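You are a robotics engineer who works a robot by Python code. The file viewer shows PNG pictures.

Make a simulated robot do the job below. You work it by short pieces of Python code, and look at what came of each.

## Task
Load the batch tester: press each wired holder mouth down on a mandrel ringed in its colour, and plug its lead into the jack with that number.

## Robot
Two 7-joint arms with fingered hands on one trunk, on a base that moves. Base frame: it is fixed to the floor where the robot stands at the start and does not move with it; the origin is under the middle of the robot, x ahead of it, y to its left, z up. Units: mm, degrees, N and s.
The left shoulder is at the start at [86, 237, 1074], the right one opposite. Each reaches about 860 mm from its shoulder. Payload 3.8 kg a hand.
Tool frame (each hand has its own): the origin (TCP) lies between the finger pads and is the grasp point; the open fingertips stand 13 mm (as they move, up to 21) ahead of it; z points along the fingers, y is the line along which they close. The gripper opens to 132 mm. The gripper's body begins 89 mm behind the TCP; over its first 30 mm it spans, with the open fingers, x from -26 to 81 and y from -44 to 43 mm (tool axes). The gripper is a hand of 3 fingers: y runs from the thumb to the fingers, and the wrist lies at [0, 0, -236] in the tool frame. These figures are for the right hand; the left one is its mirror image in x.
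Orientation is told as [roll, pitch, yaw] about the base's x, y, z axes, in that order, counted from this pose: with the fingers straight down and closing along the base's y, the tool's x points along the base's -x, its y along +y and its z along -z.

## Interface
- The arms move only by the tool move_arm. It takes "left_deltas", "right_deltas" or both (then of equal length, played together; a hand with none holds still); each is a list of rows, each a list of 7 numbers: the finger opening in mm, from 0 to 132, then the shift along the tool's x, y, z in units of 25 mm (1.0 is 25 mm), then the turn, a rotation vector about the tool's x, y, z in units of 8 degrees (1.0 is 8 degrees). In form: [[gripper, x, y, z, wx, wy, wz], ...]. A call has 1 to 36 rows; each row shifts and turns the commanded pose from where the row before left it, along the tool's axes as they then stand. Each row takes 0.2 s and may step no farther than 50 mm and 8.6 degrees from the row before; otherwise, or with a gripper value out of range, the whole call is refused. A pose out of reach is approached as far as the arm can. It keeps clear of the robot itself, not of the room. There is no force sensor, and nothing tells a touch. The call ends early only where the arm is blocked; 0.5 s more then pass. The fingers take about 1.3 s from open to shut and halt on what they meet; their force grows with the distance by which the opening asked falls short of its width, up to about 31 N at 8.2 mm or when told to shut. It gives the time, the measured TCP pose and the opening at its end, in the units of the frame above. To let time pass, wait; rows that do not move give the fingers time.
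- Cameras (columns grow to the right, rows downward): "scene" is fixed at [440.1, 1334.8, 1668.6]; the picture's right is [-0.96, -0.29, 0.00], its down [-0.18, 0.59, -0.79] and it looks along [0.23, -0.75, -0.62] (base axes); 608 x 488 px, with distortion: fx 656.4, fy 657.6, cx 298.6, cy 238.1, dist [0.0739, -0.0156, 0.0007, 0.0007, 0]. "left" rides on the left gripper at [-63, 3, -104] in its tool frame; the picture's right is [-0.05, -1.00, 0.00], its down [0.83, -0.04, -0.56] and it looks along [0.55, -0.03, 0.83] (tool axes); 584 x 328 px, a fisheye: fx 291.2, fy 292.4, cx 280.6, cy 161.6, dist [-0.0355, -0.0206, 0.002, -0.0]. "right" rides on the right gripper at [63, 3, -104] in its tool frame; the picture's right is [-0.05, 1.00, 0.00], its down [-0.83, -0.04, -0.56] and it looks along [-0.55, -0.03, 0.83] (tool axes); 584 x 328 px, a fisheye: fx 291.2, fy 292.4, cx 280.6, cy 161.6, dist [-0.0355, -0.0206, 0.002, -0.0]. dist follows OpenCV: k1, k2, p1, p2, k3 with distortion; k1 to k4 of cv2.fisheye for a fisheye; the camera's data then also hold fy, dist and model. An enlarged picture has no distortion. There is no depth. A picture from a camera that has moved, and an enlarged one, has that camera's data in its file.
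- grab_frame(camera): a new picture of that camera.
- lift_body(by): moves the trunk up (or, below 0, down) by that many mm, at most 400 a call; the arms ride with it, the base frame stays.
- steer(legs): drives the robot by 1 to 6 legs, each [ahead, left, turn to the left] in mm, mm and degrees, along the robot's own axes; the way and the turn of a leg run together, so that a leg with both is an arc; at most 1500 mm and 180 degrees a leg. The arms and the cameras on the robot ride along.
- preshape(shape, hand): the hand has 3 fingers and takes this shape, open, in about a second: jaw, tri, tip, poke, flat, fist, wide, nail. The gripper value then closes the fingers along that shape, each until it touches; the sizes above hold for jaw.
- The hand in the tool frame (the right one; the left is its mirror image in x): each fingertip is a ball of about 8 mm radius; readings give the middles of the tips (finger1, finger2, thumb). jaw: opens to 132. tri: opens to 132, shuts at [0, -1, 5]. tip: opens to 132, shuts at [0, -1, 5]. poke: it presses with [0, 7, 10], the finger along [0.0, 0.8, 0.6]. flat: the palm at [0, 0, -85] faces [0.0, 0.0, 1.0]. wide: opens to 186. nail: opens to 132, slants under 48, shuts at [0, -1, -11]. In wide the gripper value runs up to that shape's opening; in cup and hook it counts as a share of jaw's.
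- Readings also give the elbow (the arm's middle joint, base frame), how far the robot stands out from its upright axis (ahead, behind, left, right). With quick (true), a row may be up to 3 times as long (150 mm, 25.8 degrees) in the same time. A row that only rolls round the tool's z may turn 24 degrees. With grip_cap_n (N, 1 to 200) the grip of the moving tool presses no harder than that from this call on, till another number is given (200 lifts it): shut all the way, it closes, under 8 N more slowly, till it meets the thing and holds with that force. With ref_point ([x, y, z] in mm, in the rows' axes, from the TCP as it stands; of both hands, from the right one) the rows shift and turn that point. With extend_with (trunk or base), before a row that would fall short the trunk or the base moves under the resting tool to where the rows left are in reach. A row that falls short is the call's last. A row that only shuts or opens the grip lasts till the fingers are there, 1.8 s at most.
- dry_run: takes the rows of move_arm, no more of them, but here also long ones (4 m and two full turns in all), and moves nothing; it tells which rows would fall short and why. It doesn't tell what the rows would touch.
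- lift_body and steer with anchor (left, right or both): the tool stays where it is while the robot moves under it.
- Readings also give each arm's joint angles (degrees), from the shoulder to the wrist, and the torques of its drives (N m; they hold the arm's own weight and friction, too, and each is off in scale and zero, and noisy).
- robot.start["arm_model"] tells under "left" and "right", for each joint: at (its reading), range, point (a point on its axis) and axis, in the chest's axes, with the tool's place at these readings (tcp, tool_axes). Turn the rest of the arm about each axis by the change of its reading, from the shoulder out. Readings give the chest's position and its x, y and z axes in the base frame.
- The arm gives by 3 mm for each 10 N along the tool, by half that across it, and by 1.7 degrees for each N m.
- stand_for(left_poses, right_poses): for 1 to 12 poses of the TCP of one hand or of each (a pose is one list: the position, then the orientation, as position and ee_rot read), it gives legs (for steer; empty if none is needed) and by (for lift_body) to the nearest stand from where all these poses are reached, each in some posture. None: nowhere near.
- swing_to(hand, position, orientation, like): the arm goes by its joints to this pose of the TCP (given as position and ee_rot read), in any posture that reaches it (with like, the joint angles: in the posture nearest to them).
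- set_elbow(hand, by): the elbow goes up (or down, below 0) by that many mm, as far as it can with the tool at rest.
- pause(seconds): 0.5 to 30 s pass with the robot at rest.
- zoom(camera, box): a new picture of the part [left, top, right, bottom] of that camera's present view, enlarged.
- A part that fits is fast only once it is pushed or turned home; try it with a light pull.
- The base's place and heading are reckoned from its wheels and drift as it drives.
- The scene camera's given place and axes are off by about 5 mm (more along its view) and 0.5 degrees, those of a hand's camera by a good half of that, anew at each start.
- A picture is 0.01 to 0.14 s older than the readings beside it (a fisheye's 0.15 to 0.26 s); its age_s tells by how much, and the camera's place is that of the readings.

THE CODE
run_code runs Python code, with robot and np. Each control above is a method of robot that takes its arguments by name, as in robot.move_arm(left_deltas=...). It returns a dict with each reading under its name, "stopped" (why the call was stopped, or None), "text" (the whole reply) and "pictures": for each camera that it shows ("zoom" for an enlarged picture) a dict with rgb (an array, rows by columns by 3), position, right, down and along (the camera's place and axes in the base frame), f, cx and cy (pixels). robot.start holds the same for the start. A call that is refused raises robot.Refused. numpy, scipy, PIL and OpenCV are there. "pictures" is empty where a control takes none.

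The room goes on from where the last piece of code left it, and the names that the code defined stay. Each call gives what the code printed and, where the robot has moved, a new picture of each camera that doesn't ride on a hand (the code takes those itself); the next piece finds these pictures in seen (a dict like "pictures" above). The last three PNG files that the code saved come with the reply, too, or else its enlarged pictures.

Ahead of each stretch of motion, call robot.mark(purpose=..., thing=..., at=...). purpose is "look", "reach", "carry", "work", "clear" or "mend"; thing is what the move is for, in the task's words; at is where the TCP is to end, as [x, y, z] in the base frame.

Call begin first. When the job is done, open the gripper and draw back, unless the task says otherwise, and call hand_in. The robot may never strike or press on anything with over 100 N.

Request:
begin()

```text
The code runs in /workdir/runs/start0.
time: 0.0
left_position: [374.2, 341.4, 1060.0]
left_ee_rot: [0.0, 0.0, 0.1]
left_gripper_width: 132.0
left_shape: jaw
left_fingertips: [[-12.5, 73.6, 5.5], [12.1, 74.1, 5.2], [-0.4, -75.1, 3.9]]
left_joint angles: [91.4, 99.5, -26.1, 116.1, -61.1, 115.2, -38.5]
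left_joint torques: [6.1, 4.31, 5.59, -1.47, 0.03, -0.1, 0.14]
left_elbow: [191.5, 531.8, 1156.9]
right_position: [371.5, 16.9, 1056.1]
right_ee_rot: [0.0, -0.1, -0.1]
right_gripper_width: 131.9
right_shape: jaw
right_fingertips: [[12.3, 74.4, 5.1], [-12.0, 73.8, 5.1], [0.5, -74.9, 3.4]]
right_joint angles: [126.9, 36.9, -51.7, 103.5, 110.6, -111.7, 11.5]
right_joint torques: [8.7, 3.05, 5.43, -3.53, -0.1, 0.11, -0.14]
right_elbow: [397.2, -257.2, 1173.4]
trunk travel left (down, up): [-375.0, 107.0]
robot x, y, heading: [-1.0, 2.1, -0.1]
stands out: [464.0, 280.0, 599.0, 321.0]
chest position: [41.9, -0.0, 1074.7]
chest axes: [[0.8929, 0.0, -0.4503], [0.0, 1.0, 0.0], [0.4503, 0.0, 0.8929]]
at 0 s; pictures: scene
```

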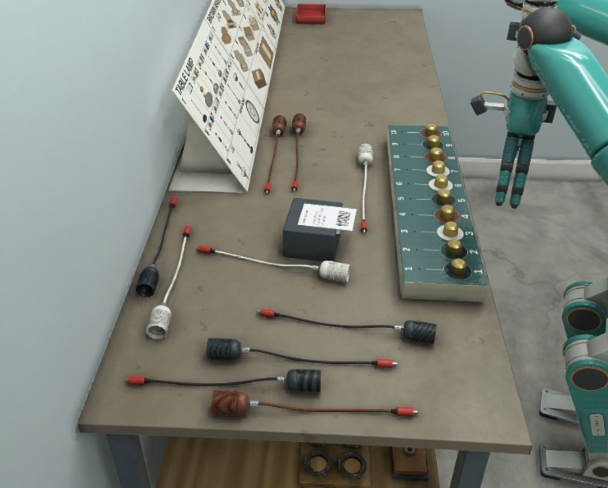

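```python
from PIL import Image
import cv2, json
print(robot.start.keys())
print({k:v for k,v in robot.start['pictures']['scene'].items() if k!='rgb'})
print(robot.start['arm_model'])
def save(p,name,s=1):
    im=Image.fromarray(p['rgb'] if isinstance(p,dict) else p)
    if s!=1: im=im.resize((int(im.width*s),int(im.height*s)),Image.LANCZOS)
    im.save(name)
z=robot.zoom(camera='scene',box=[370,110,520,310]); print(z.keys()); print({k:v for k,v in z['pictures']['zoom'].items() if k!='rgb'}, z['pictures']['zoom']['rgb'].shape)
z2=robot.zoom(camera='scene',box=[100,290,450,440])
z3=robot.zoom(camera='scene',box=[120,100,390,350])
```

```text
dict_keys(['stopped', 'text', 'time', 'left_position', 'left_ee_rot', 'left_gripper_width', 'left_shape', 'left_fingertips', 'left_joint angles', 'left_joint torques', 'left_elbow', 'right_position', 'right_ee_rot', 'right_gripper_width', 'right_shape', 'right_fingertips', 'right_joint angles', 'right_joint torques', 'right_elbow', 'trunk travel left (down, up)', 'robot x, y, heading', 'stands out', 'chest position', 'chest axes', 'pictures', 'arm_model'])
{'position': array([ 440.1, 1334.8, 1668.6]), 'right': array([-0.9557, -0.2944,  0.    ]), 'down': array([-0.1815,  0.5894, -0.7872]), 'along': array([ 0.2317, -0.7523, -0.6167]), 'f': 656.4, 'cx': 298.6, 'cy': 238.1, 'fy': 657.6, 'dist': array([ 0.0739, -0.0156,  0.0007,  0.0007,  0.    ]), 'model': 'radial', 'age_s': 0.1}
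{'left': {'at': [91.44, 99.53, -26.06, 116.1, -61.14, 115.16, -38.5], 'range': [[-66.0, 170.0], [-23.0, 147.0], [-147.0, 147.0], [2.0, 144.0], [-164.0, 164.0], [-115.0, 115.0], [-172.0, 172.0]], 'point': [[20.0, 173.9, 0.0], [40.4, 236.7, 20.0], [53.3, 328.2, 48.6], [95.6, 532.1, 140.6], [134.2, 485.6, 219.9], [197.3, 342.4, 348.2], [222.1, 342.3, 299.1]], 'axis': [[0.0, -0.9553, -0.2955], [-0.0252, -0.2954, 0.955], [-0.1333, -0.9458, -0.2961], [0.9011, 0.0087, -0.4335], [-0.3119, 0.7076, -0.6341], [0.6987, 0.6231, 0.3516], [-0.4501, 0.0009, 0.893]], 'slides': [False, False, False, False, False, False, False], 'tcp': [303.7, 342.2, 137.2], 'tool_axes': [[-0.893, -0.0007, -0.4501], [-0.0002, 1.0, -0.0011], [0.4501, -0.0009, -0.893]]}, 'right': {'at': [126.85, 36.93, -51.71, 103.46, 110.58, -111.66, 11.47], 'range': [[-66.0, 170.0], [-23.0, 147.0], [-147.0, 147.0], [2.0, 144.0], [-164.0, 164.0], [-115.0, 115.0], [-172.0, 172.0]], 'point': [[20.0, -173.9, 0.0], [36.3, -233.3, 31.2], [109.2, -248.3, 93.0], [274.4, -256.9, 249.3], [263.5, -168.4, 294.0], [196.7, 15.9, 344.0], [221.4, 15.9, 294.9]], 'axis': [[0.0, -0.9553, 0.2955], [0.5997, -0.2365, -0.7645], [0.7532, -0.1558, 0.6391], [-0.6382, -0.4086, 0.6525], [-0.3304, 0.9109, 0.2473], [0.8753, 0.1977, 0.4413], [0.4501, 0.0004, -0.893]], 'slides': [False, False, False, False, False, False, False], 'tcp': [303.0, 16.0, 133.0], 'tool_axes': [[-0.893, 0.0011, -0.4501], [0.0008, 1.0, 0.0009], [0.4501, 0.0004, -0.893]]}}
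dict_keys(['stopped', 'text', '2.44 times; it has an f, cx and cy of its own', 'pictures'])
{'position': array([ 440.1, 1334.8, 1668.6]), 'right': array([-0.9557, -0.2944,  0.    ]), 'down': array([-0.1815,  0.5894, -0.7872]), 'along': array([ 0.2317, -0.7523, -0.6167]), 'f': 1604.2, 'cx': -51.1, 'cy': 311.3, 'age_s': 0.1} (486, 608, 3)
at 0 s; pictures: 002_zoom.png, 003_zoom.png, 004_zoom.png
```

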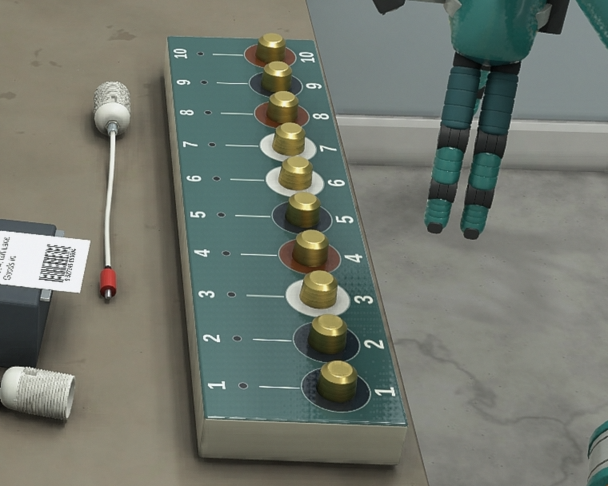

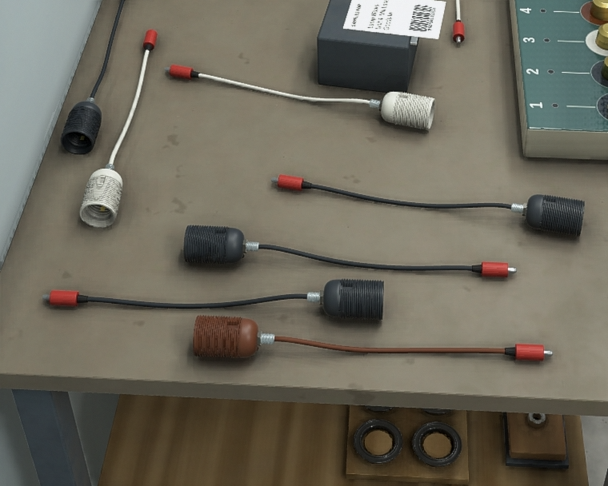

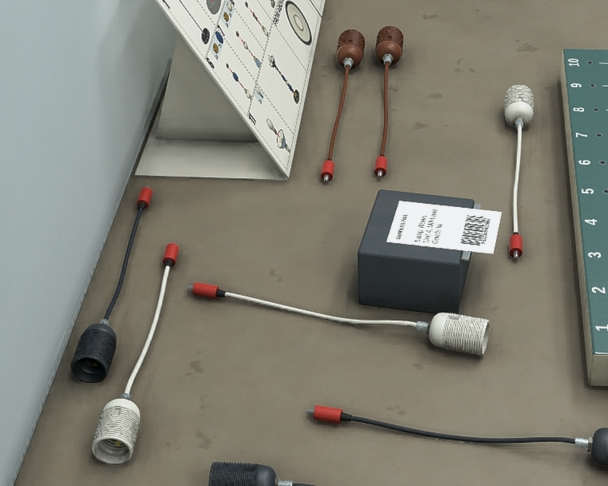

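```python
L=robot.grab_frame(camera='left')['pictures']['left']; R=robot.grab_frame(camera='right')['pictures']['right']
print({k:v for k,v in L.items() if k!='rgb'}); print({k:v for k,v in R.items() if k!='rgb'})
save(L,'L0.png',2); save(R,'R0.png',2)
S=robot.start['pictures']['scene']; save(S,'S0.png',2)
```

```text
{'position': array([ 437.5,  346.8, 1164.6]), 'right': array([ 0.0526, -0.9986,  0.0019]), 'down': array([-0.8309, -0.0427,  0.5548]), 'along': array([-0.5539, -0.0308, -0.832 ]), 'f': 291.2, 'cx': 280.6, 'cy': 161.6, 'fy': 292.4, 'dist': array([-0.0355, -0.0206,  0.002 , -0.    ]), 'model': 'fisheye', 'age_s': 0.261}
{'position': array([ 308. ,   20.7, 1160.1]), 'right': array([5.320e-02, 9.986e-01, 8.000e-04]), 'down': array([ 0.8314, -0.0448,  0.5539]), 'along': array([ 0.5531, -0.0288, -0.8327]), 'f': 291.2, 'cx': 280.6, 'cy': 161.6, 'fy': 292.4, 'dist': array([-0.0355, -0.0206,  0.002 , -0.    ]), 'model': 'fisheye', 'age_s': 0.252}
at 0 s; pictures: L0.png, R0.png, S0.png
```

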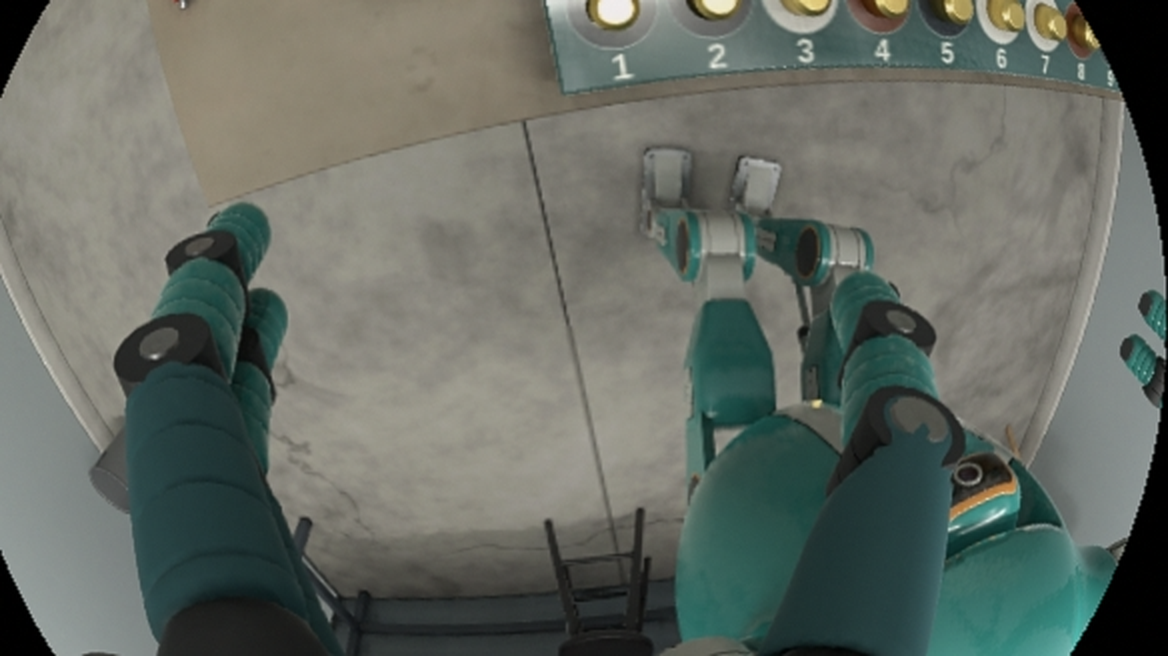

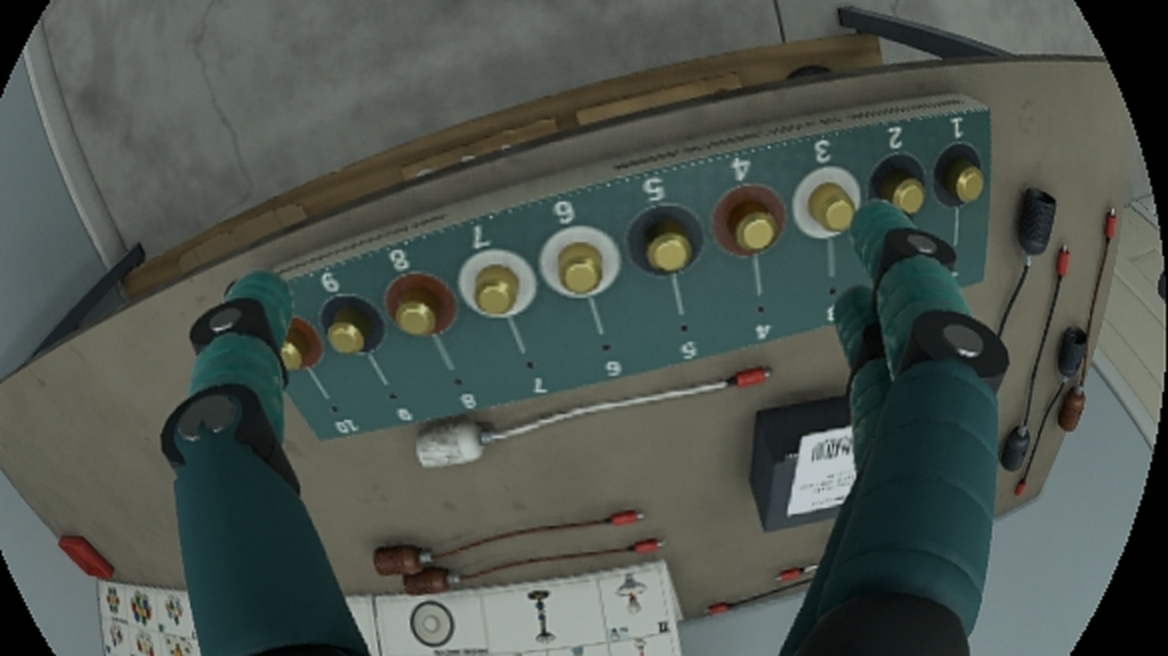

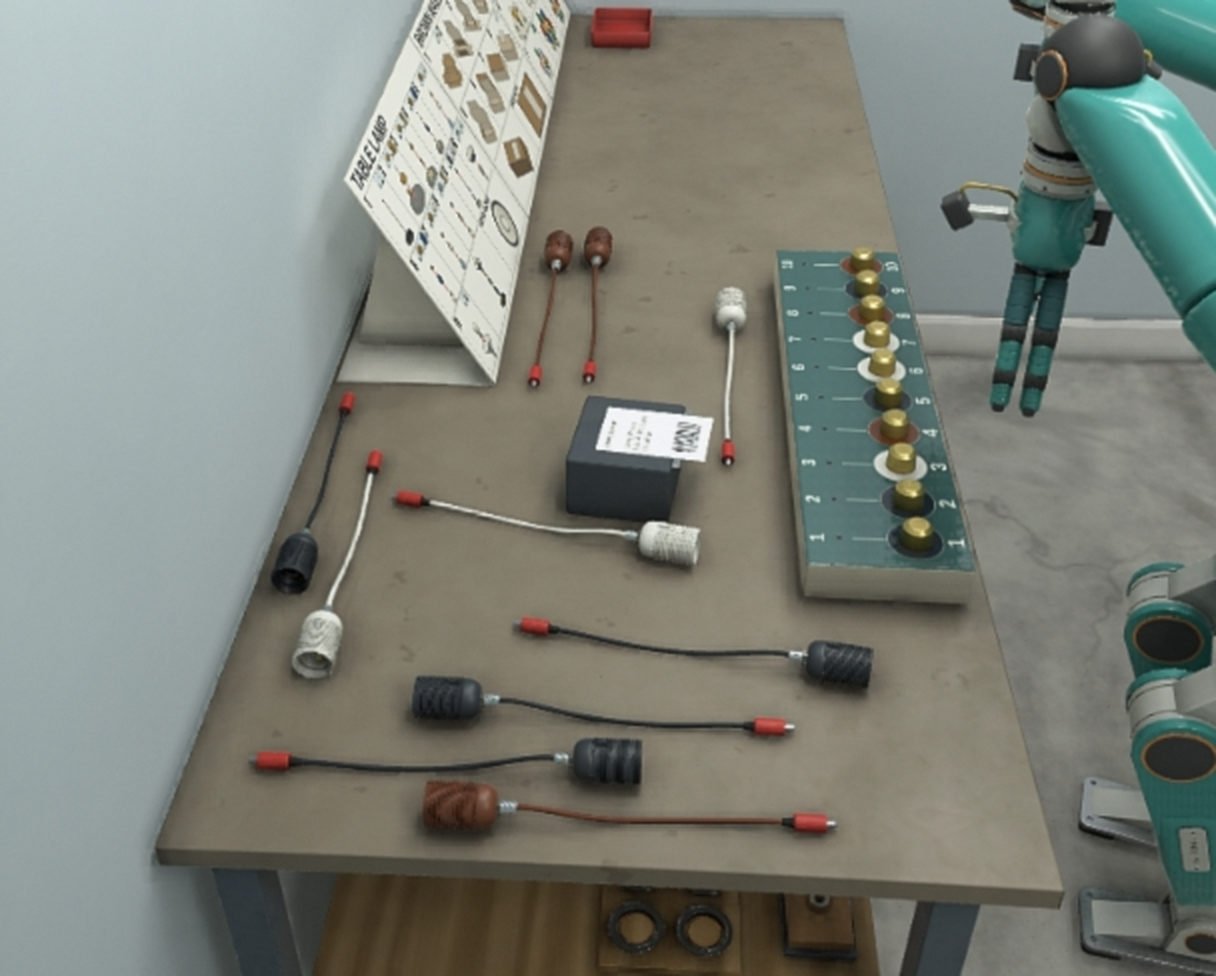

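```python
from scipy.spatial.transform import Rotation as Rot
from scipy.optimize import least_squares
def ray(p,u,v):
    f=p['f']; fy=p.get('fy',f); m=p.get('model')
    if m=='fisheye':
        K=np.array([[f,0,p['cx']],[0,fy,p['cy']],[0,0,1.]])
        xd=(u-p['cx'])/f; yd=(v-p['cy'])/fy; td=np.hypot(xd,yd); k=p['dist']; t=td
        for i in range(20):
            g=t*(1+k[0]*t**2+k[1]*t**4+k[2]*t**6+k[3]*t**8)-td
            t-=g/(1+3*k[0]*t**2+5*k[1]*t**4+7*k[2]*t**6+9*k[3]*t**8)
        c=np.array([np.sin(t)*xd/max(td,1e-9),np.sin(t)*yd/max(td,1e-9),np.cos(t)])
    elif m=='radial':
        K=np.array([[f,0,p['cx']],[0,fy,p['cy']],[0,0,1.]])
        q=cv2.undistortPoints(np.array([[[u,v]]],float),K,np.array(p['dist']))[0,0]; c=np.array([q[0],q[1],1.])
    else: c=np.array([(u-p['cx'])/f,(v-p['cy'])/fy,1.])
    d=c[0]*p['right']+c[1]*p['down']+c[2]*p['along']
    return np.array(p['position'],float),d/np.linalg.norm(d)
def proj(p,X):
    X=np.atleast_2d(np.array(X,float))-p['position']
    c=np.stack([X@p['right'],X@p['down'],X@p['along']],1)
    f=p['f']; fy=p.get('fy',f); m=p.get('model')
    if m=='fisheye':
        r=np.hypot(c[:,0],c[:,1]); t=np.arctan2(r,c[:,2]); k=p['dist']
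        td=t*(1+k[0]*t**2+k[1]*t**4+k[2]*t**6+k[3]*t**8); x=td*c[:,0]/np.maximum(r,1e-9); y=td*c[:,1]/np.maximum(r,1e-9)
    else:
        x=c[:,0]/c[:,2]; y=c[:,1]/c[:,2]
        if m=='radial':
            k1,k2,p1,p2,k3=p['dist']; r2=x*x+y*y; g=1+k1*r2+k2*r2**2+k3*r2**3
            x,y=x*g+2*p1*x*y+p2*(r2+2*x*x), y*g+p1*(r2+2*y*y)+2*p2*x*y
    return np.squeeze(np.stack([f*x+p['cx'],fy*y+p['cy']],1))
def onz(p,u,v,z):
    o,d=ray(p,u,v); return o+d*(z-o[2])/d[2]
def tri(*obs):
    A=np.zeros((3,3)); b=np.zeros(3); rs=[ray(*o) for o in obs]
    for o,d in rs:
        M=np.eye(3)-np.outer(d,d); A+=M; b+=M@o
    X=np.linalg.solve(A,b)
    return X,[round(float(np.linalg.norm(np.cross(X-o,d))),1) for o,d in rs]
np.set_printoptions(precision=1,suppress=True,linewidth=160)
def Z(cam,box):
    return robot.zoom(camera=cam,box=[int(round(b)) for b in box])['pictures']['zoom']
zr1=Z('right',[130,100,320,230]); zr2=Z('right',[300,40,510,190])
zs1=Z('scene',[385,205,495,305]); zs2=Z('scene',[375,115,485,215])
for z in (zr1,zr2,zs1,zs2): print({k:v for k,v in z.items() if k!='rgb'},z['rgb'].shape)
save(zr1,'a.png',2); save(zr2,'b.png',2)
Image.fromarray(np.hstack([zs1['rgb'],zs2['rgb']])).save('c.png')
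```

```text
{'position': array([ 308. ,   20.7, 1160.1]), 'right': array([0.1, 1. , 0. ]), 'down': array([ 0.8, -0. ,  0.6]), 'along': array([ 0.6, -0. , -0.8]), 'f': 799.5, 'cx': 472.4, 'cy': 280.7, 'age_s': 0.252} (584, 584, 3)
{'position': array([ 308. ,   20.7, 1160.1]), 'right': array([0.1, 1. , 0. ]), 'down': array([ 0.8, -0. ,  0.6]), 'along': array([ 0.6, -0. , -0.8]), 'f': 518.7, 'cx': -34.9, 'cy': 421.2, 'age_s': 0.252} (584, 584, 3)
{'position': array([ 440.1, 1334.8, 1668.6]), 'right': array([-1. , -0.3,  0. ]), 'down': array([-0.2,  0.6, -0.8]), 'along': array([ 0.2, -0.8, -0.6]), 'f': 3204.6, 'cx': -382.4, 'cy': 161.1, 'age_s': 0.1} (486, 608, 3)
{'position': array([ 440.1, 1334.8, 1668.6]), 'right': array([-1. , -0.3,  0. ]), 'down': array([-0.2,  0.6, -0.8]), 'along': array([ 0.2, -0.8, -0.6]), 'f': 3209.8, 'cx': -335.0, 'cy': 598.6, 'age_s': 0.1} (486, 608, 3)
at 0 s; pictures: a.png, b.png, c.png
```

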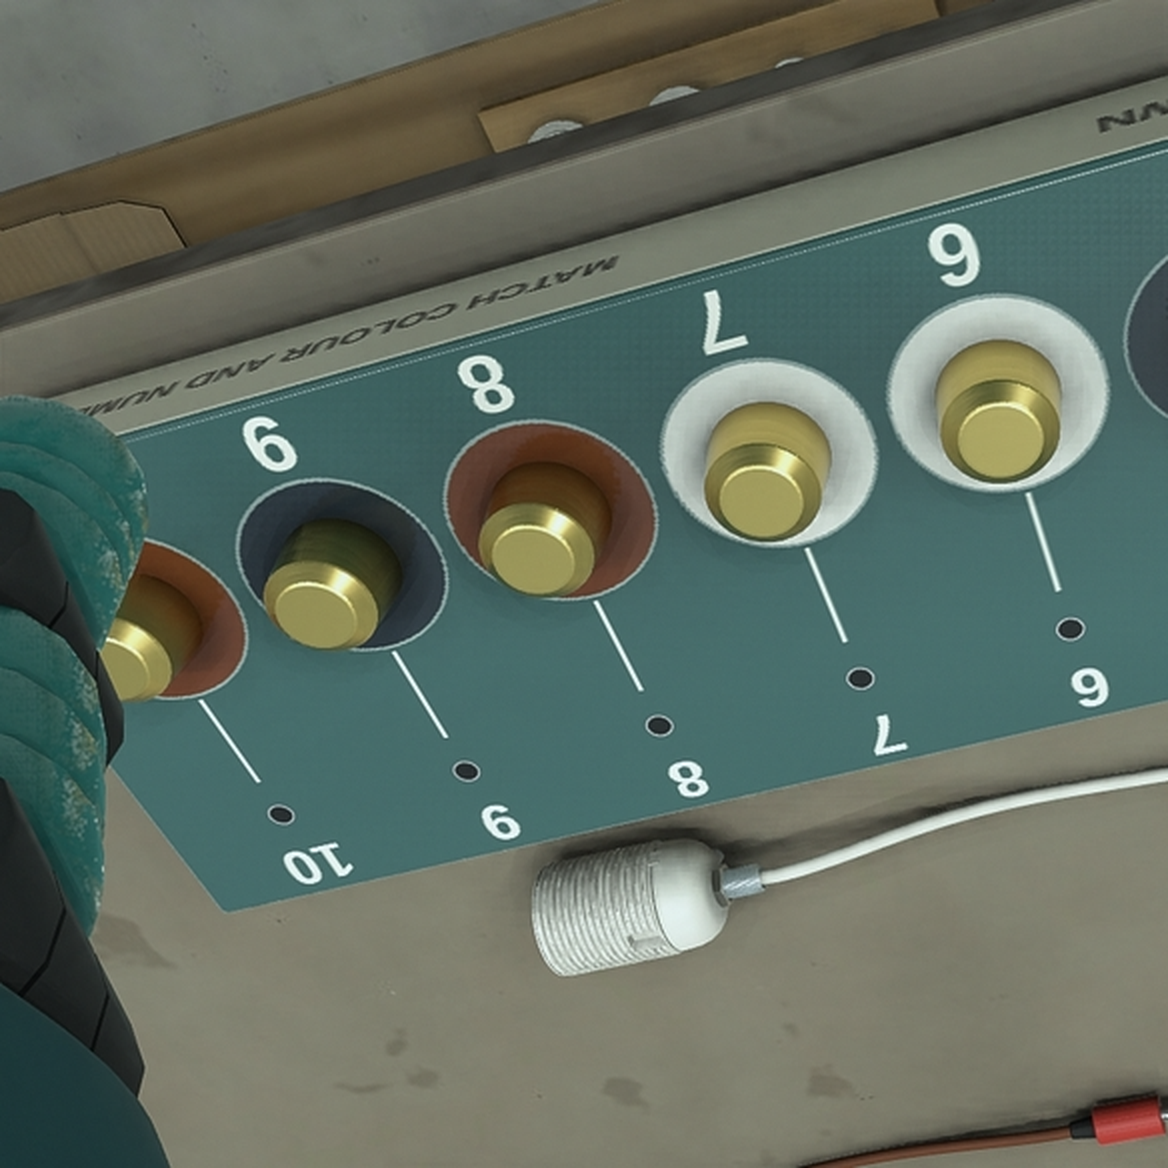

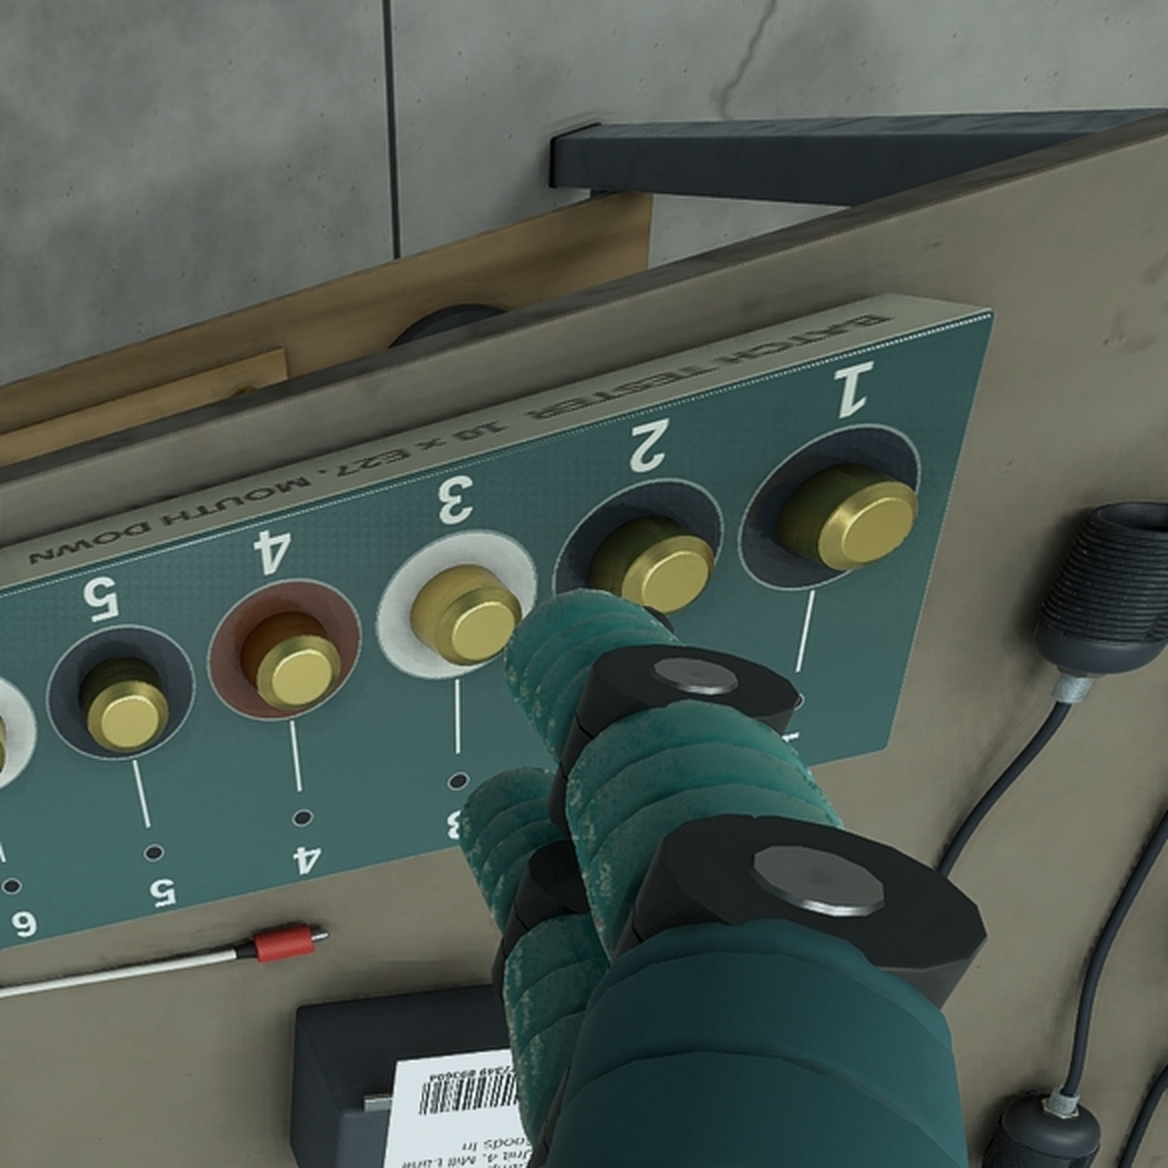

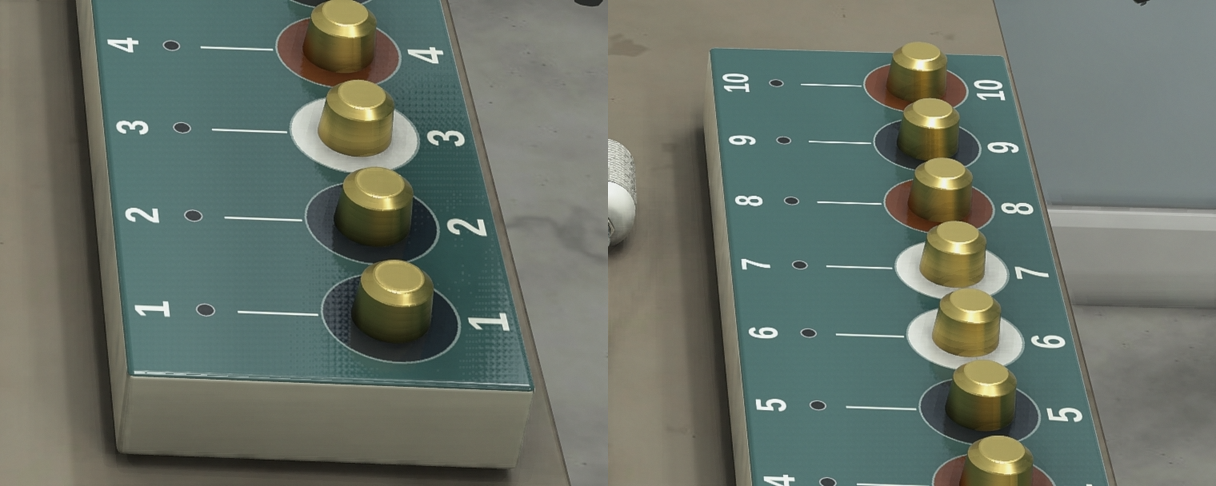

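```python
h=lambda u,v:((u+0.5)/2-0.5,(v+0.5)/2-0.5)
Jr={10:(zr1,*h(281,815)),9:(zr1,*h(466,771)),8:(zr1,*h(659,725)),7:(zr1,*h(860,678)),6:(zr1,*h(1070,629)),5:(zr2,*h(154,852)),4:(zr2,*h(302,818)),3:(zr2,*h(458,780))}
Mr={9:(zr1,*h(312,613)),8:(zr1,*h(529,559)),7:(zr1,*h(758,500)),6:(zr1,*h(999,441)),5:(zr2,*h(126,722)),4:(zr2,*h(302,678)),3:(zr2,*h(486,628)),2:(zr2,*h(676,579)),1:(zr2,*h(876,527))}
Js={1:(zs1,205,310),2:(zs1,193,215),3:(zs1,182,127),4:(zs1,171,45)}
for k,(u,v) in {10:(776,83),9:(783,140),8:(791,201),7:(800,265),6:(808,333),5:(818,405)}.items(): Js[k]=(zs2,u-608,v)
Ms={1:(zs1,397,274),2:(zs1,378,181),3:(zs1,359,93),4:(zs1,343,11)}
for k,(u,v) in {10:(920,52),9:(932,108),8:(942,168),7:(956,232),6:(969,300),5:(984,372)}.items(): Ms[k]=(zs2,u-608,v)
for k in sorted(Jr): print('J',k,*tri(Jr[k],Js[k]))
for k in sorted(Mr): print('M',k,*tri(Mr[k],Ms[k]))
```

```text
J 3 [524.4 209.8 819.9] [7.3, 7.3]
J 4 [538.7 152.6 820.3] [7.7, 7.7]
J 5 [552.3  95.6 820.9] [8.4, 8.4]
J 6 [566.7  38.3 820.9] [8.9, 8.9]
J 7 [580.6 -19.2 821. ] [9.4, 9.4]
J 8 [595.1 -76.9 820.5] [10.0, 10.0]
J 9 [ 609.7 -135.1  820.3] [10.6, 10.6]
J 10 [ 624.1 -193.5  819.8] [10.9, 10.9]
M 1 [425.2 306.  841.2] [5.9, 5.9]
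M 2 [439.  249.5 842. ] [6.5, 6.5]
M 3 [453.  193.  842.9] [7.4, 7.4]
M 4 [467.3 135.5 843.5] [7.3, 7.3]
M 5 [481.3  77.6 843. ] [7.8, 7.8]
M 6 [495.4  21.5 843.8] [8.5, 8.5]
M 7 [509.  -36.  843.7] [9.3, 9.3]
M 8 [523.7 -93.9 843.1] [10.0, 10.0]
M 9 [ 537.1 -151.5  843.1] [10.4, 10.4]
at 0 s; pictures: none, as the robot has not moved
```

```python
za=Z('scene',[115,330,275,430]); zb=Z('scene',[270,300,445,430]); zc=Z('scene',[125,185,290,345]); zd=Z('scene',[250,105,400,295])
Image.fromarray(np.hstack([za['rgb'],zb['rgb']])).save('a.png')
Image.fromarray(np.hstack([zc['rgb'],zd['rgb']])).save('b.png')
zr3=Z('right',[180,170,400,310]); save(zr3,'c.png',2)
```

```text
at 0 s; pictures: a.png, b.png, c.png
```

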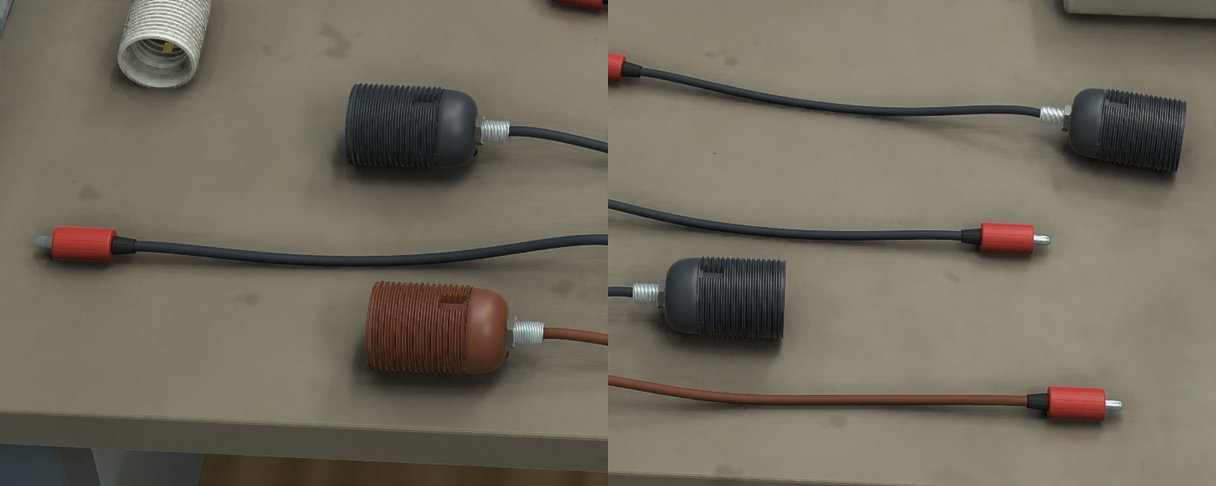

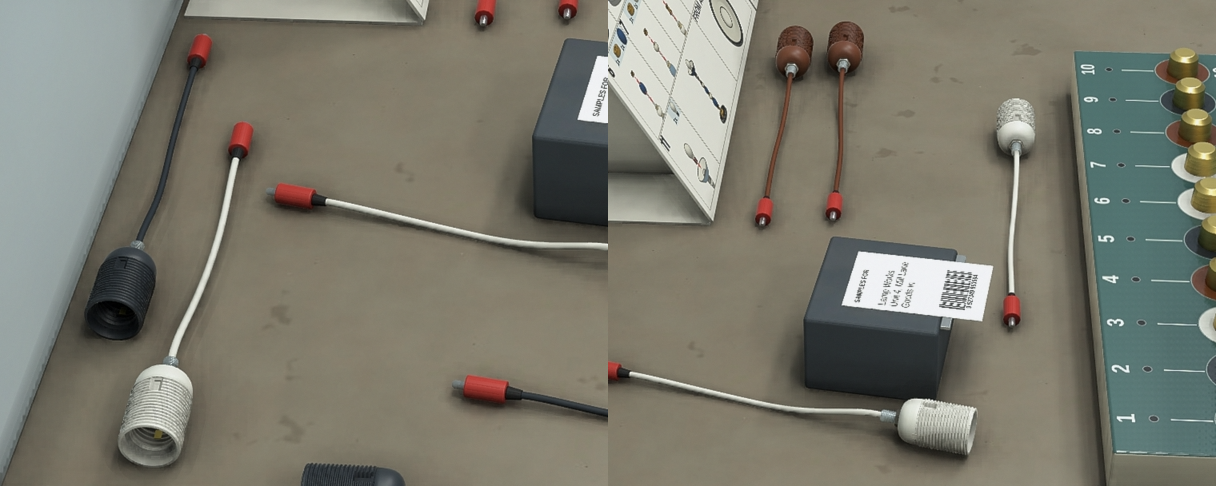

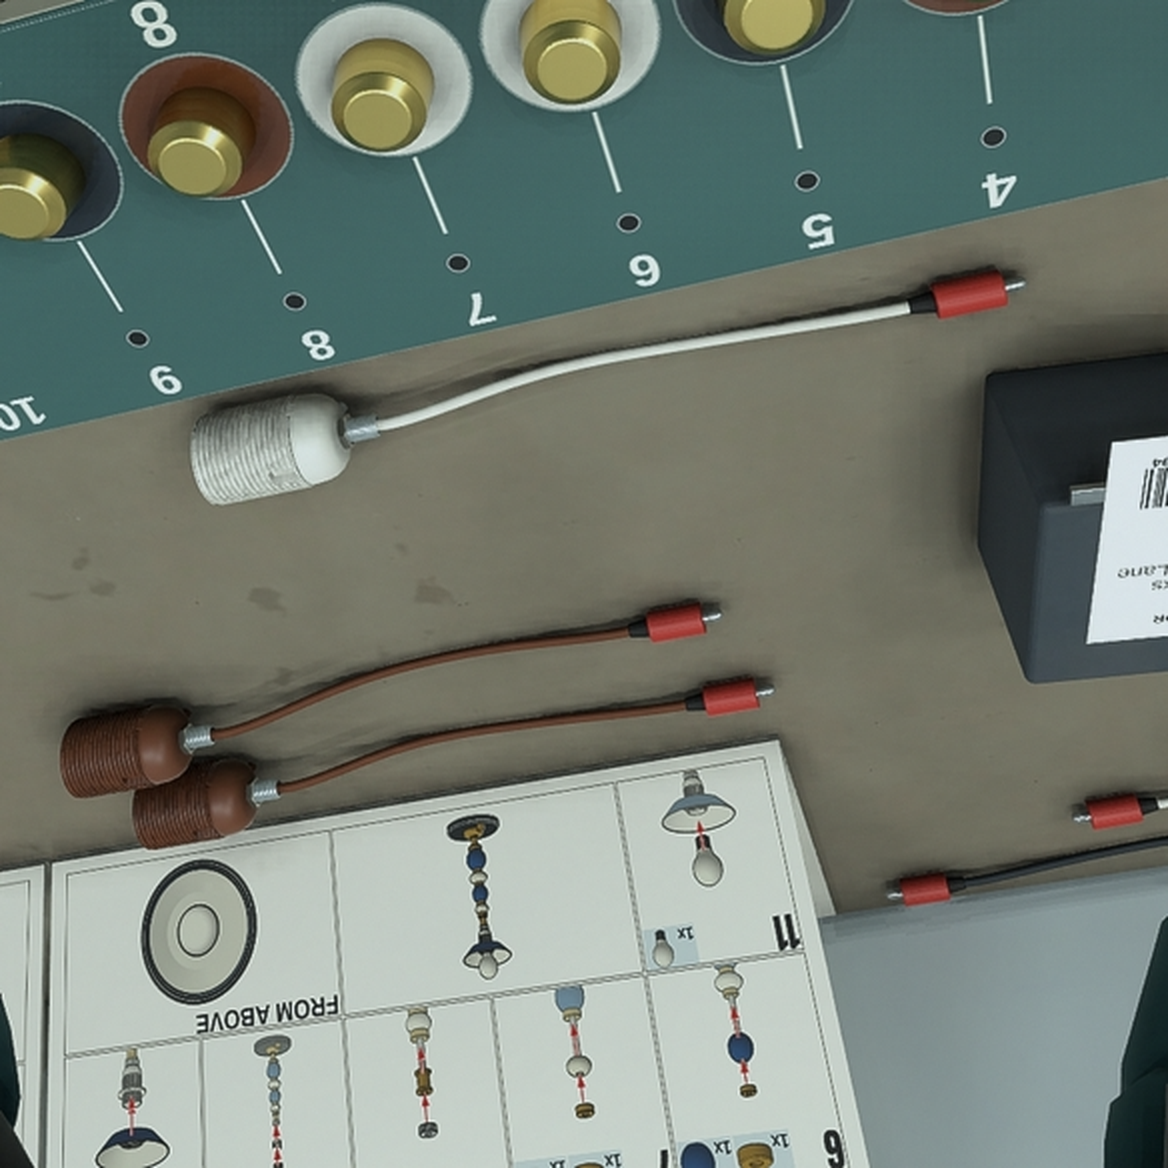

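```python
zl1=Z('left',[270,0,420,60]); zl2=Z('left',[400,0,550,70]); zf=Z('scene',[480,150,545,215])
save(zl1,'a.png',2); save(zl2,'b.png',2); save(zf,'c.png',2)
st=robot.start
def Rm(e): return Rot.from_euler('xyz',e,degrees=True).as_matrix()@np.diag([-1.,1,-1])
for hnd in ('left','right'):
    P=np.array(st[hnd+'_position']); Rr=Rm(st[hnd+'_ee_rot'])
    T=np.array(st[hnd+'_fingertips'])@Rr.T+P
    print(hnd,T,proj(zf,T)*2)
```

```text
left [[ 386.6  415.  1054.5]
 [ 362.   415.5 1054.8]
 [ 374.7  266.3 1056.1]] [[422.5 859.5]
 [660.4 899.1]
 [611.  165.4]]
right [[ 359.3   91.3 1051. ]
 [ 383.6   90.7 1051. ]
 [ 370.9  -58.  1052.7]] [[ 792.6 -453. ]
 [ 601.9 -481.3]
 [ 750.6 -951.6]]
at 0 s; pictures: a.png, b.png, c.png
```

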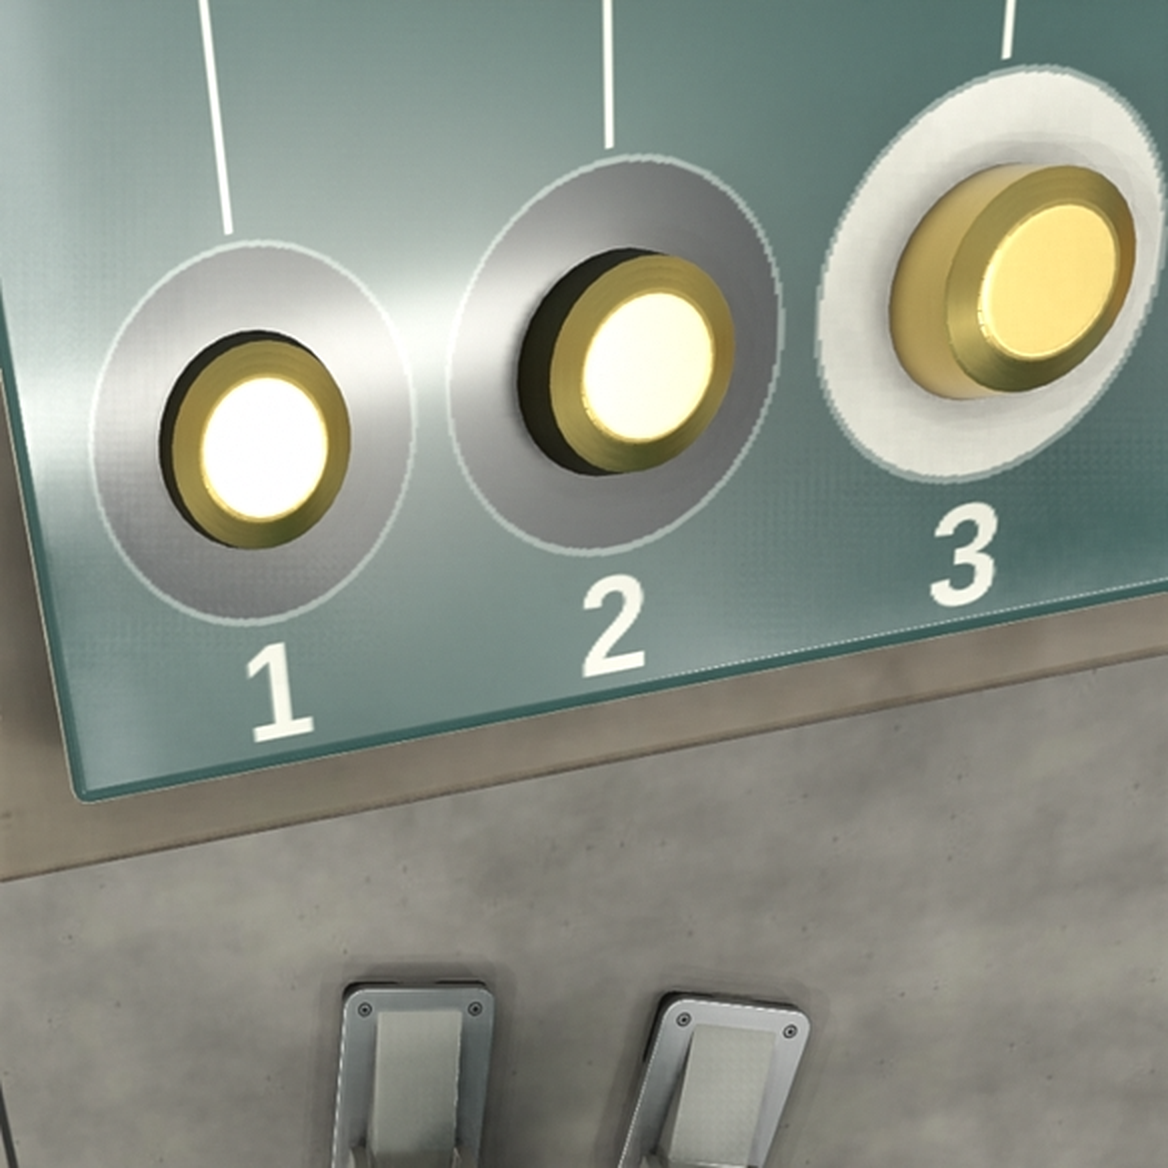

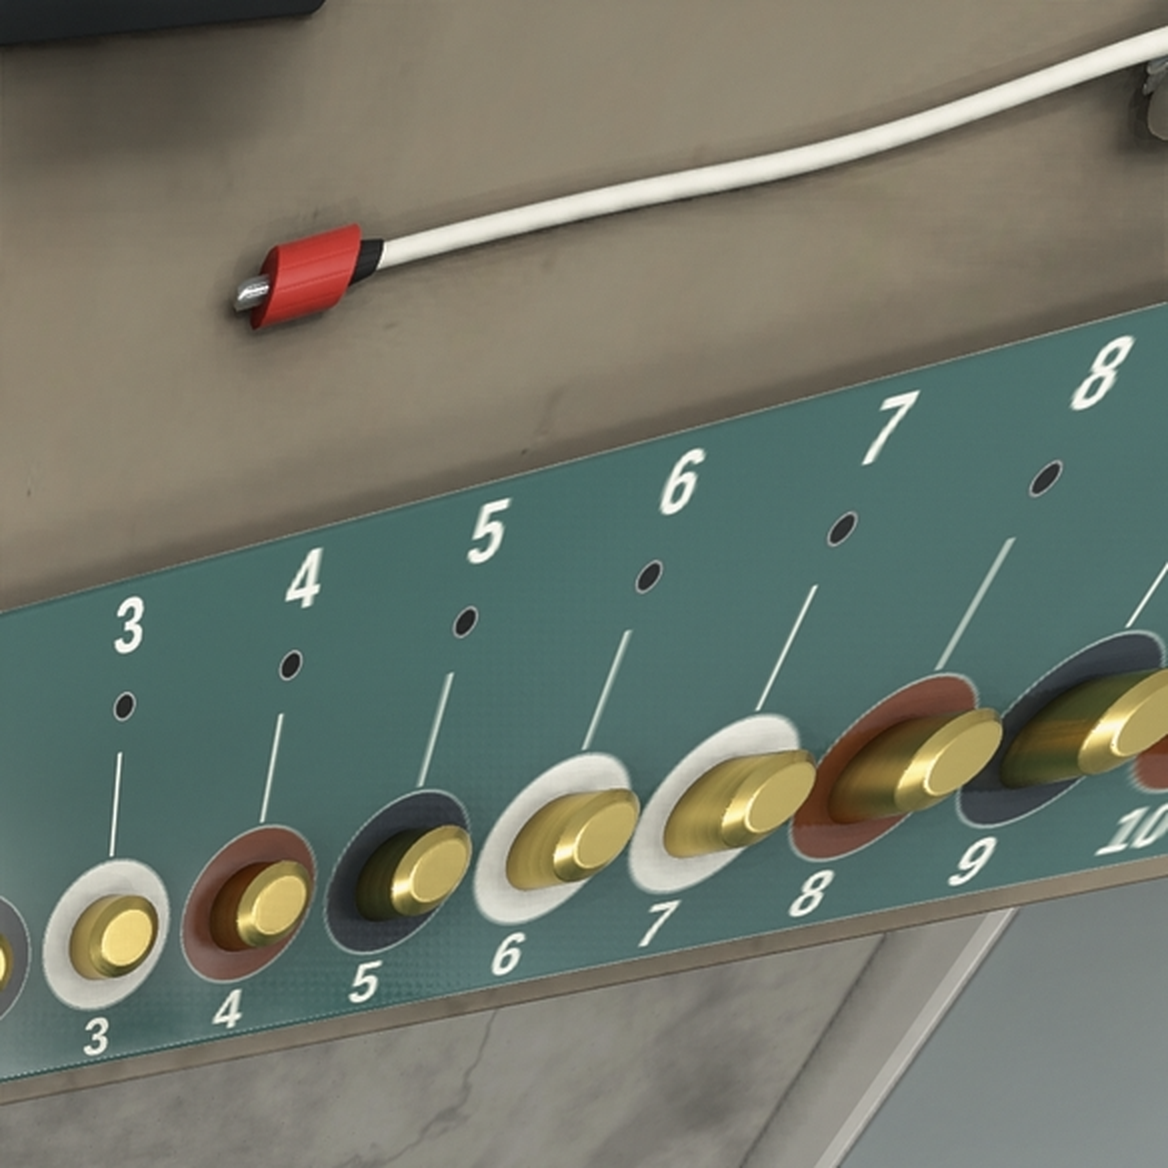

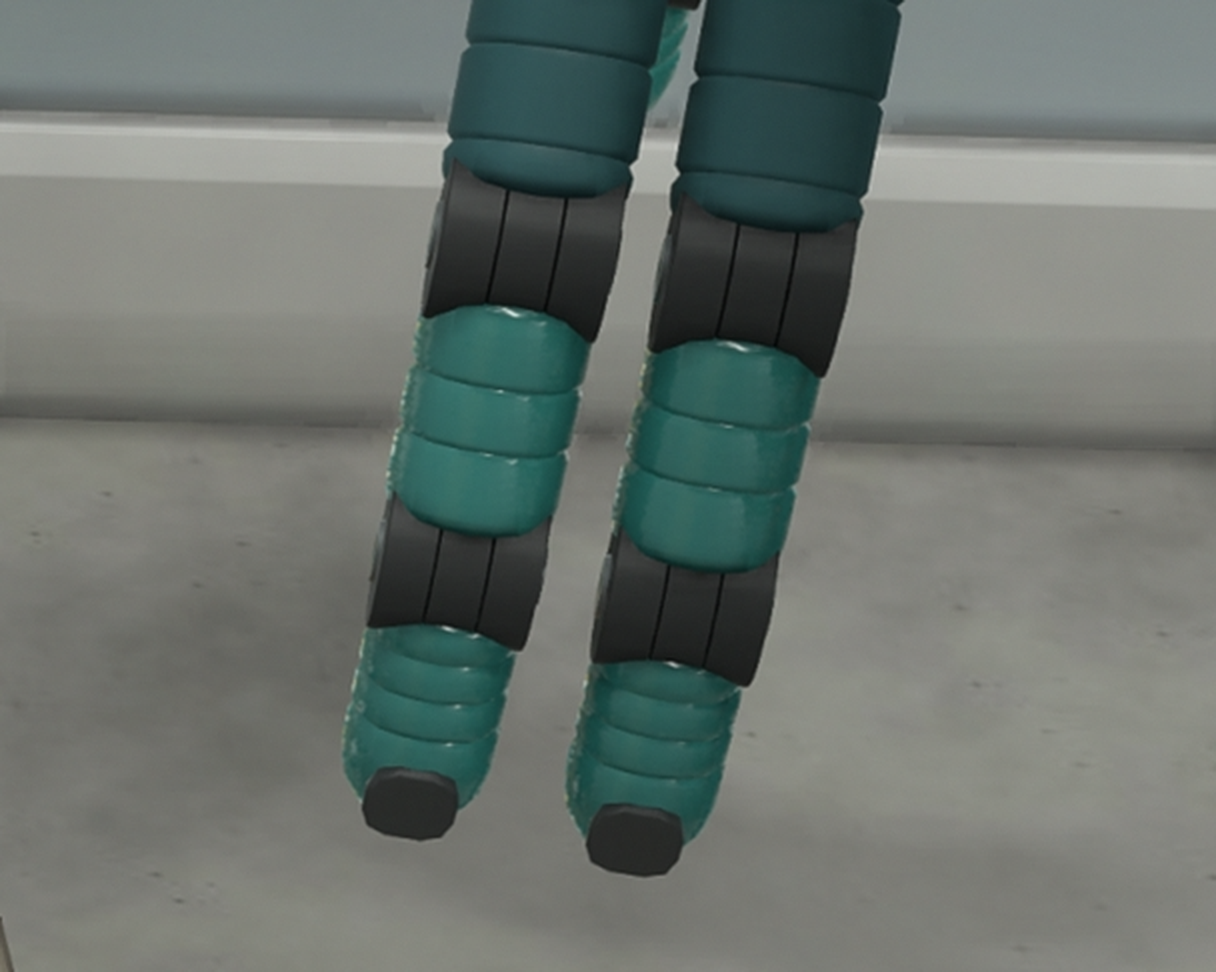

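```python
OBS=[]  # (cam, pic, u, v, key)
for k,o in Jr.items(): OBS.append(('right',*o,('J',k)))
for k,o in Mr.items(): OBS.append(('right',*o,('M',k)))
for k,o in Js.items(): OBS.append(('scene',*o,('J',k)))
for k,o in Ms.items(): OBS.append(('scene',*o,('M',k)))
for k,(u,v) in {1:(264,448),2:(648,367),3:(1051,281)}.items(): OBS.append(('left',zl1,*h(u,v),('M',k)))
for k,(u,v) in {3:(124,706),4:(290,665),5:(465,622),6:(649,577),7:(842,529),8:(1045,478)}.items(): OBS.append(('left',zl2,*h(u,v),('J',k)))
for k,(u,v) in {4:(279,902),5:(438,869),6:(603,835),7:(778,797),8:(961,759)}.items(): OBS.append(('left',zl2,*h(u,v),('M',k)))
# free points: plug centres
OBS+= [('right',zr3,*h(970,294),('P','w1')),('left',zl2,*h(307,277),('P','w1')),('scene',zd,1011-608,307,('P','w1')),
       ('right',zr3,*h(676,621),('P','r1')),('scene',zd,834-608,204,('P','r1')),('right',zr3,*h(732,696),('P','r2')),('scene',zd,764-608,209,('P','r2')),
       ('right',zr3,*h(925,890),('P','k4')),('scene',zc,200,48,('P','k4')),('right',zr3,*h(1114,811),('P','w3')),('scene',zc,241,137,('P','w3'))]
FIX=[('scene',zf,*h(418,745),np.array([386.6,415,1054.5])),('scene',zf,*h(643,785),np.array([362,415.5,1054.8]))]
def corr(p,c):
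    A=np.stack([p['right'],p['down'],p['along']],1); q=dict(p)
    A2=A@Rot.from_rotvec(np.radians(c[3:])).as_matrix()
    q['position']=p['position']+A@c[:3]; q['right'],q['down'],q['along']=A2.T
    return q
def tester_pt(t,kind,k):
    a=np.radians(t[3]); ev=np.array([np.cos(a),np.sin(a),0]); eu=np.array([-np.sin(a),np.cos(a),0])
    P=t[:3]+eu*(5.5-k)*t[4]
    return P+ev*t[5] if kind=='J' else P+np.array([0,0,t[6]]) if kind=='M' else P
free=['w1','r1','r2','k4','w3']
def unpack(x):
    C={'scene':x[0:6],'left':x[6:12],'right':x[12:18]}; t=x[18:25]; zp=x[25]
    F={n:np.array([x[26+2*i],x[27+2*i],zp]) for i,n in enumerate(free)}
    return C,t,F
def res(x):
    C,t,F=unpack(x); r=[]
    for cam,p,u,v,key in OBS:
        X=F[key[1]] if key[0]=='P' else tester_pt(t,*key)
        sig=(1.0 if key[0]!='P' else 2.0)
        r+=list((proj(corr(p,C[cam]),X)-[u,v])/sig)
    for cam,p,u,v,X in FIX: r+=list((proj(corr(p,C[cam]),X)-[u,v])/6)
    r+=list(C['scene']/[5,5,8,.5,.5,.5])+list(C['left']/[3,3,4,.3,.3,.3])+list(C['right']/[3,3,4,.3,.3,.3])
    return np.array(r)
x0=np.r_[np.zeros(18),488,50,820,14,59,73,23,790,np.tile([700,200],5)]
s=least_squares(res,x0); C,t,F=unpack(s.x)
np.set_printoptions(precision=2,suppress=True,linewidth=160)
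print(C,t,F,np.sqrt(np.mean(s.fun**2)),np.abs(s.fun).max())
cov=np.linalg.inv(s.jac.T@s.jac); print(np.sqrt(np.diag(cov))[:26])
```

```text
{'scene': array([-1.7 ,  1.69,  0.02, -0.5 ,  0.16,  0.21]), 'left': array([ 0.17, -1.66, -0.32, -0.15,  0.1 ,  0.  ]), 'right': array([ 0.26,  1.23,  1.27, -0.43, -0.04, -0.02])} [489.75  52.55 810.73  13.54  59.93  73.84  21.42] {'w1': array([641.35, 174.6 , 769.22]), 'r1': array([837.76,  63.63, 769.22]), 'r2': array([898.53,  91.84, 769.22]), 'k4': array([1091.67,  210.26,  769.22]), 'w3': array([1014.41,  303.89,  769.22])} 0.5363105303029871 1.5415793454604625
[3.48 2.35 6.47 0.12 0.16 0.19 1.92 1.39 2.06 0.21 0.14 0.16 2.54 1.67 1.88 0.16 0.15 0.15 1.6  2.54 1.99 0.17 0.33 0.41 0.31 2.65]
at 0 s; pictures: none, as the robot has not moved
```

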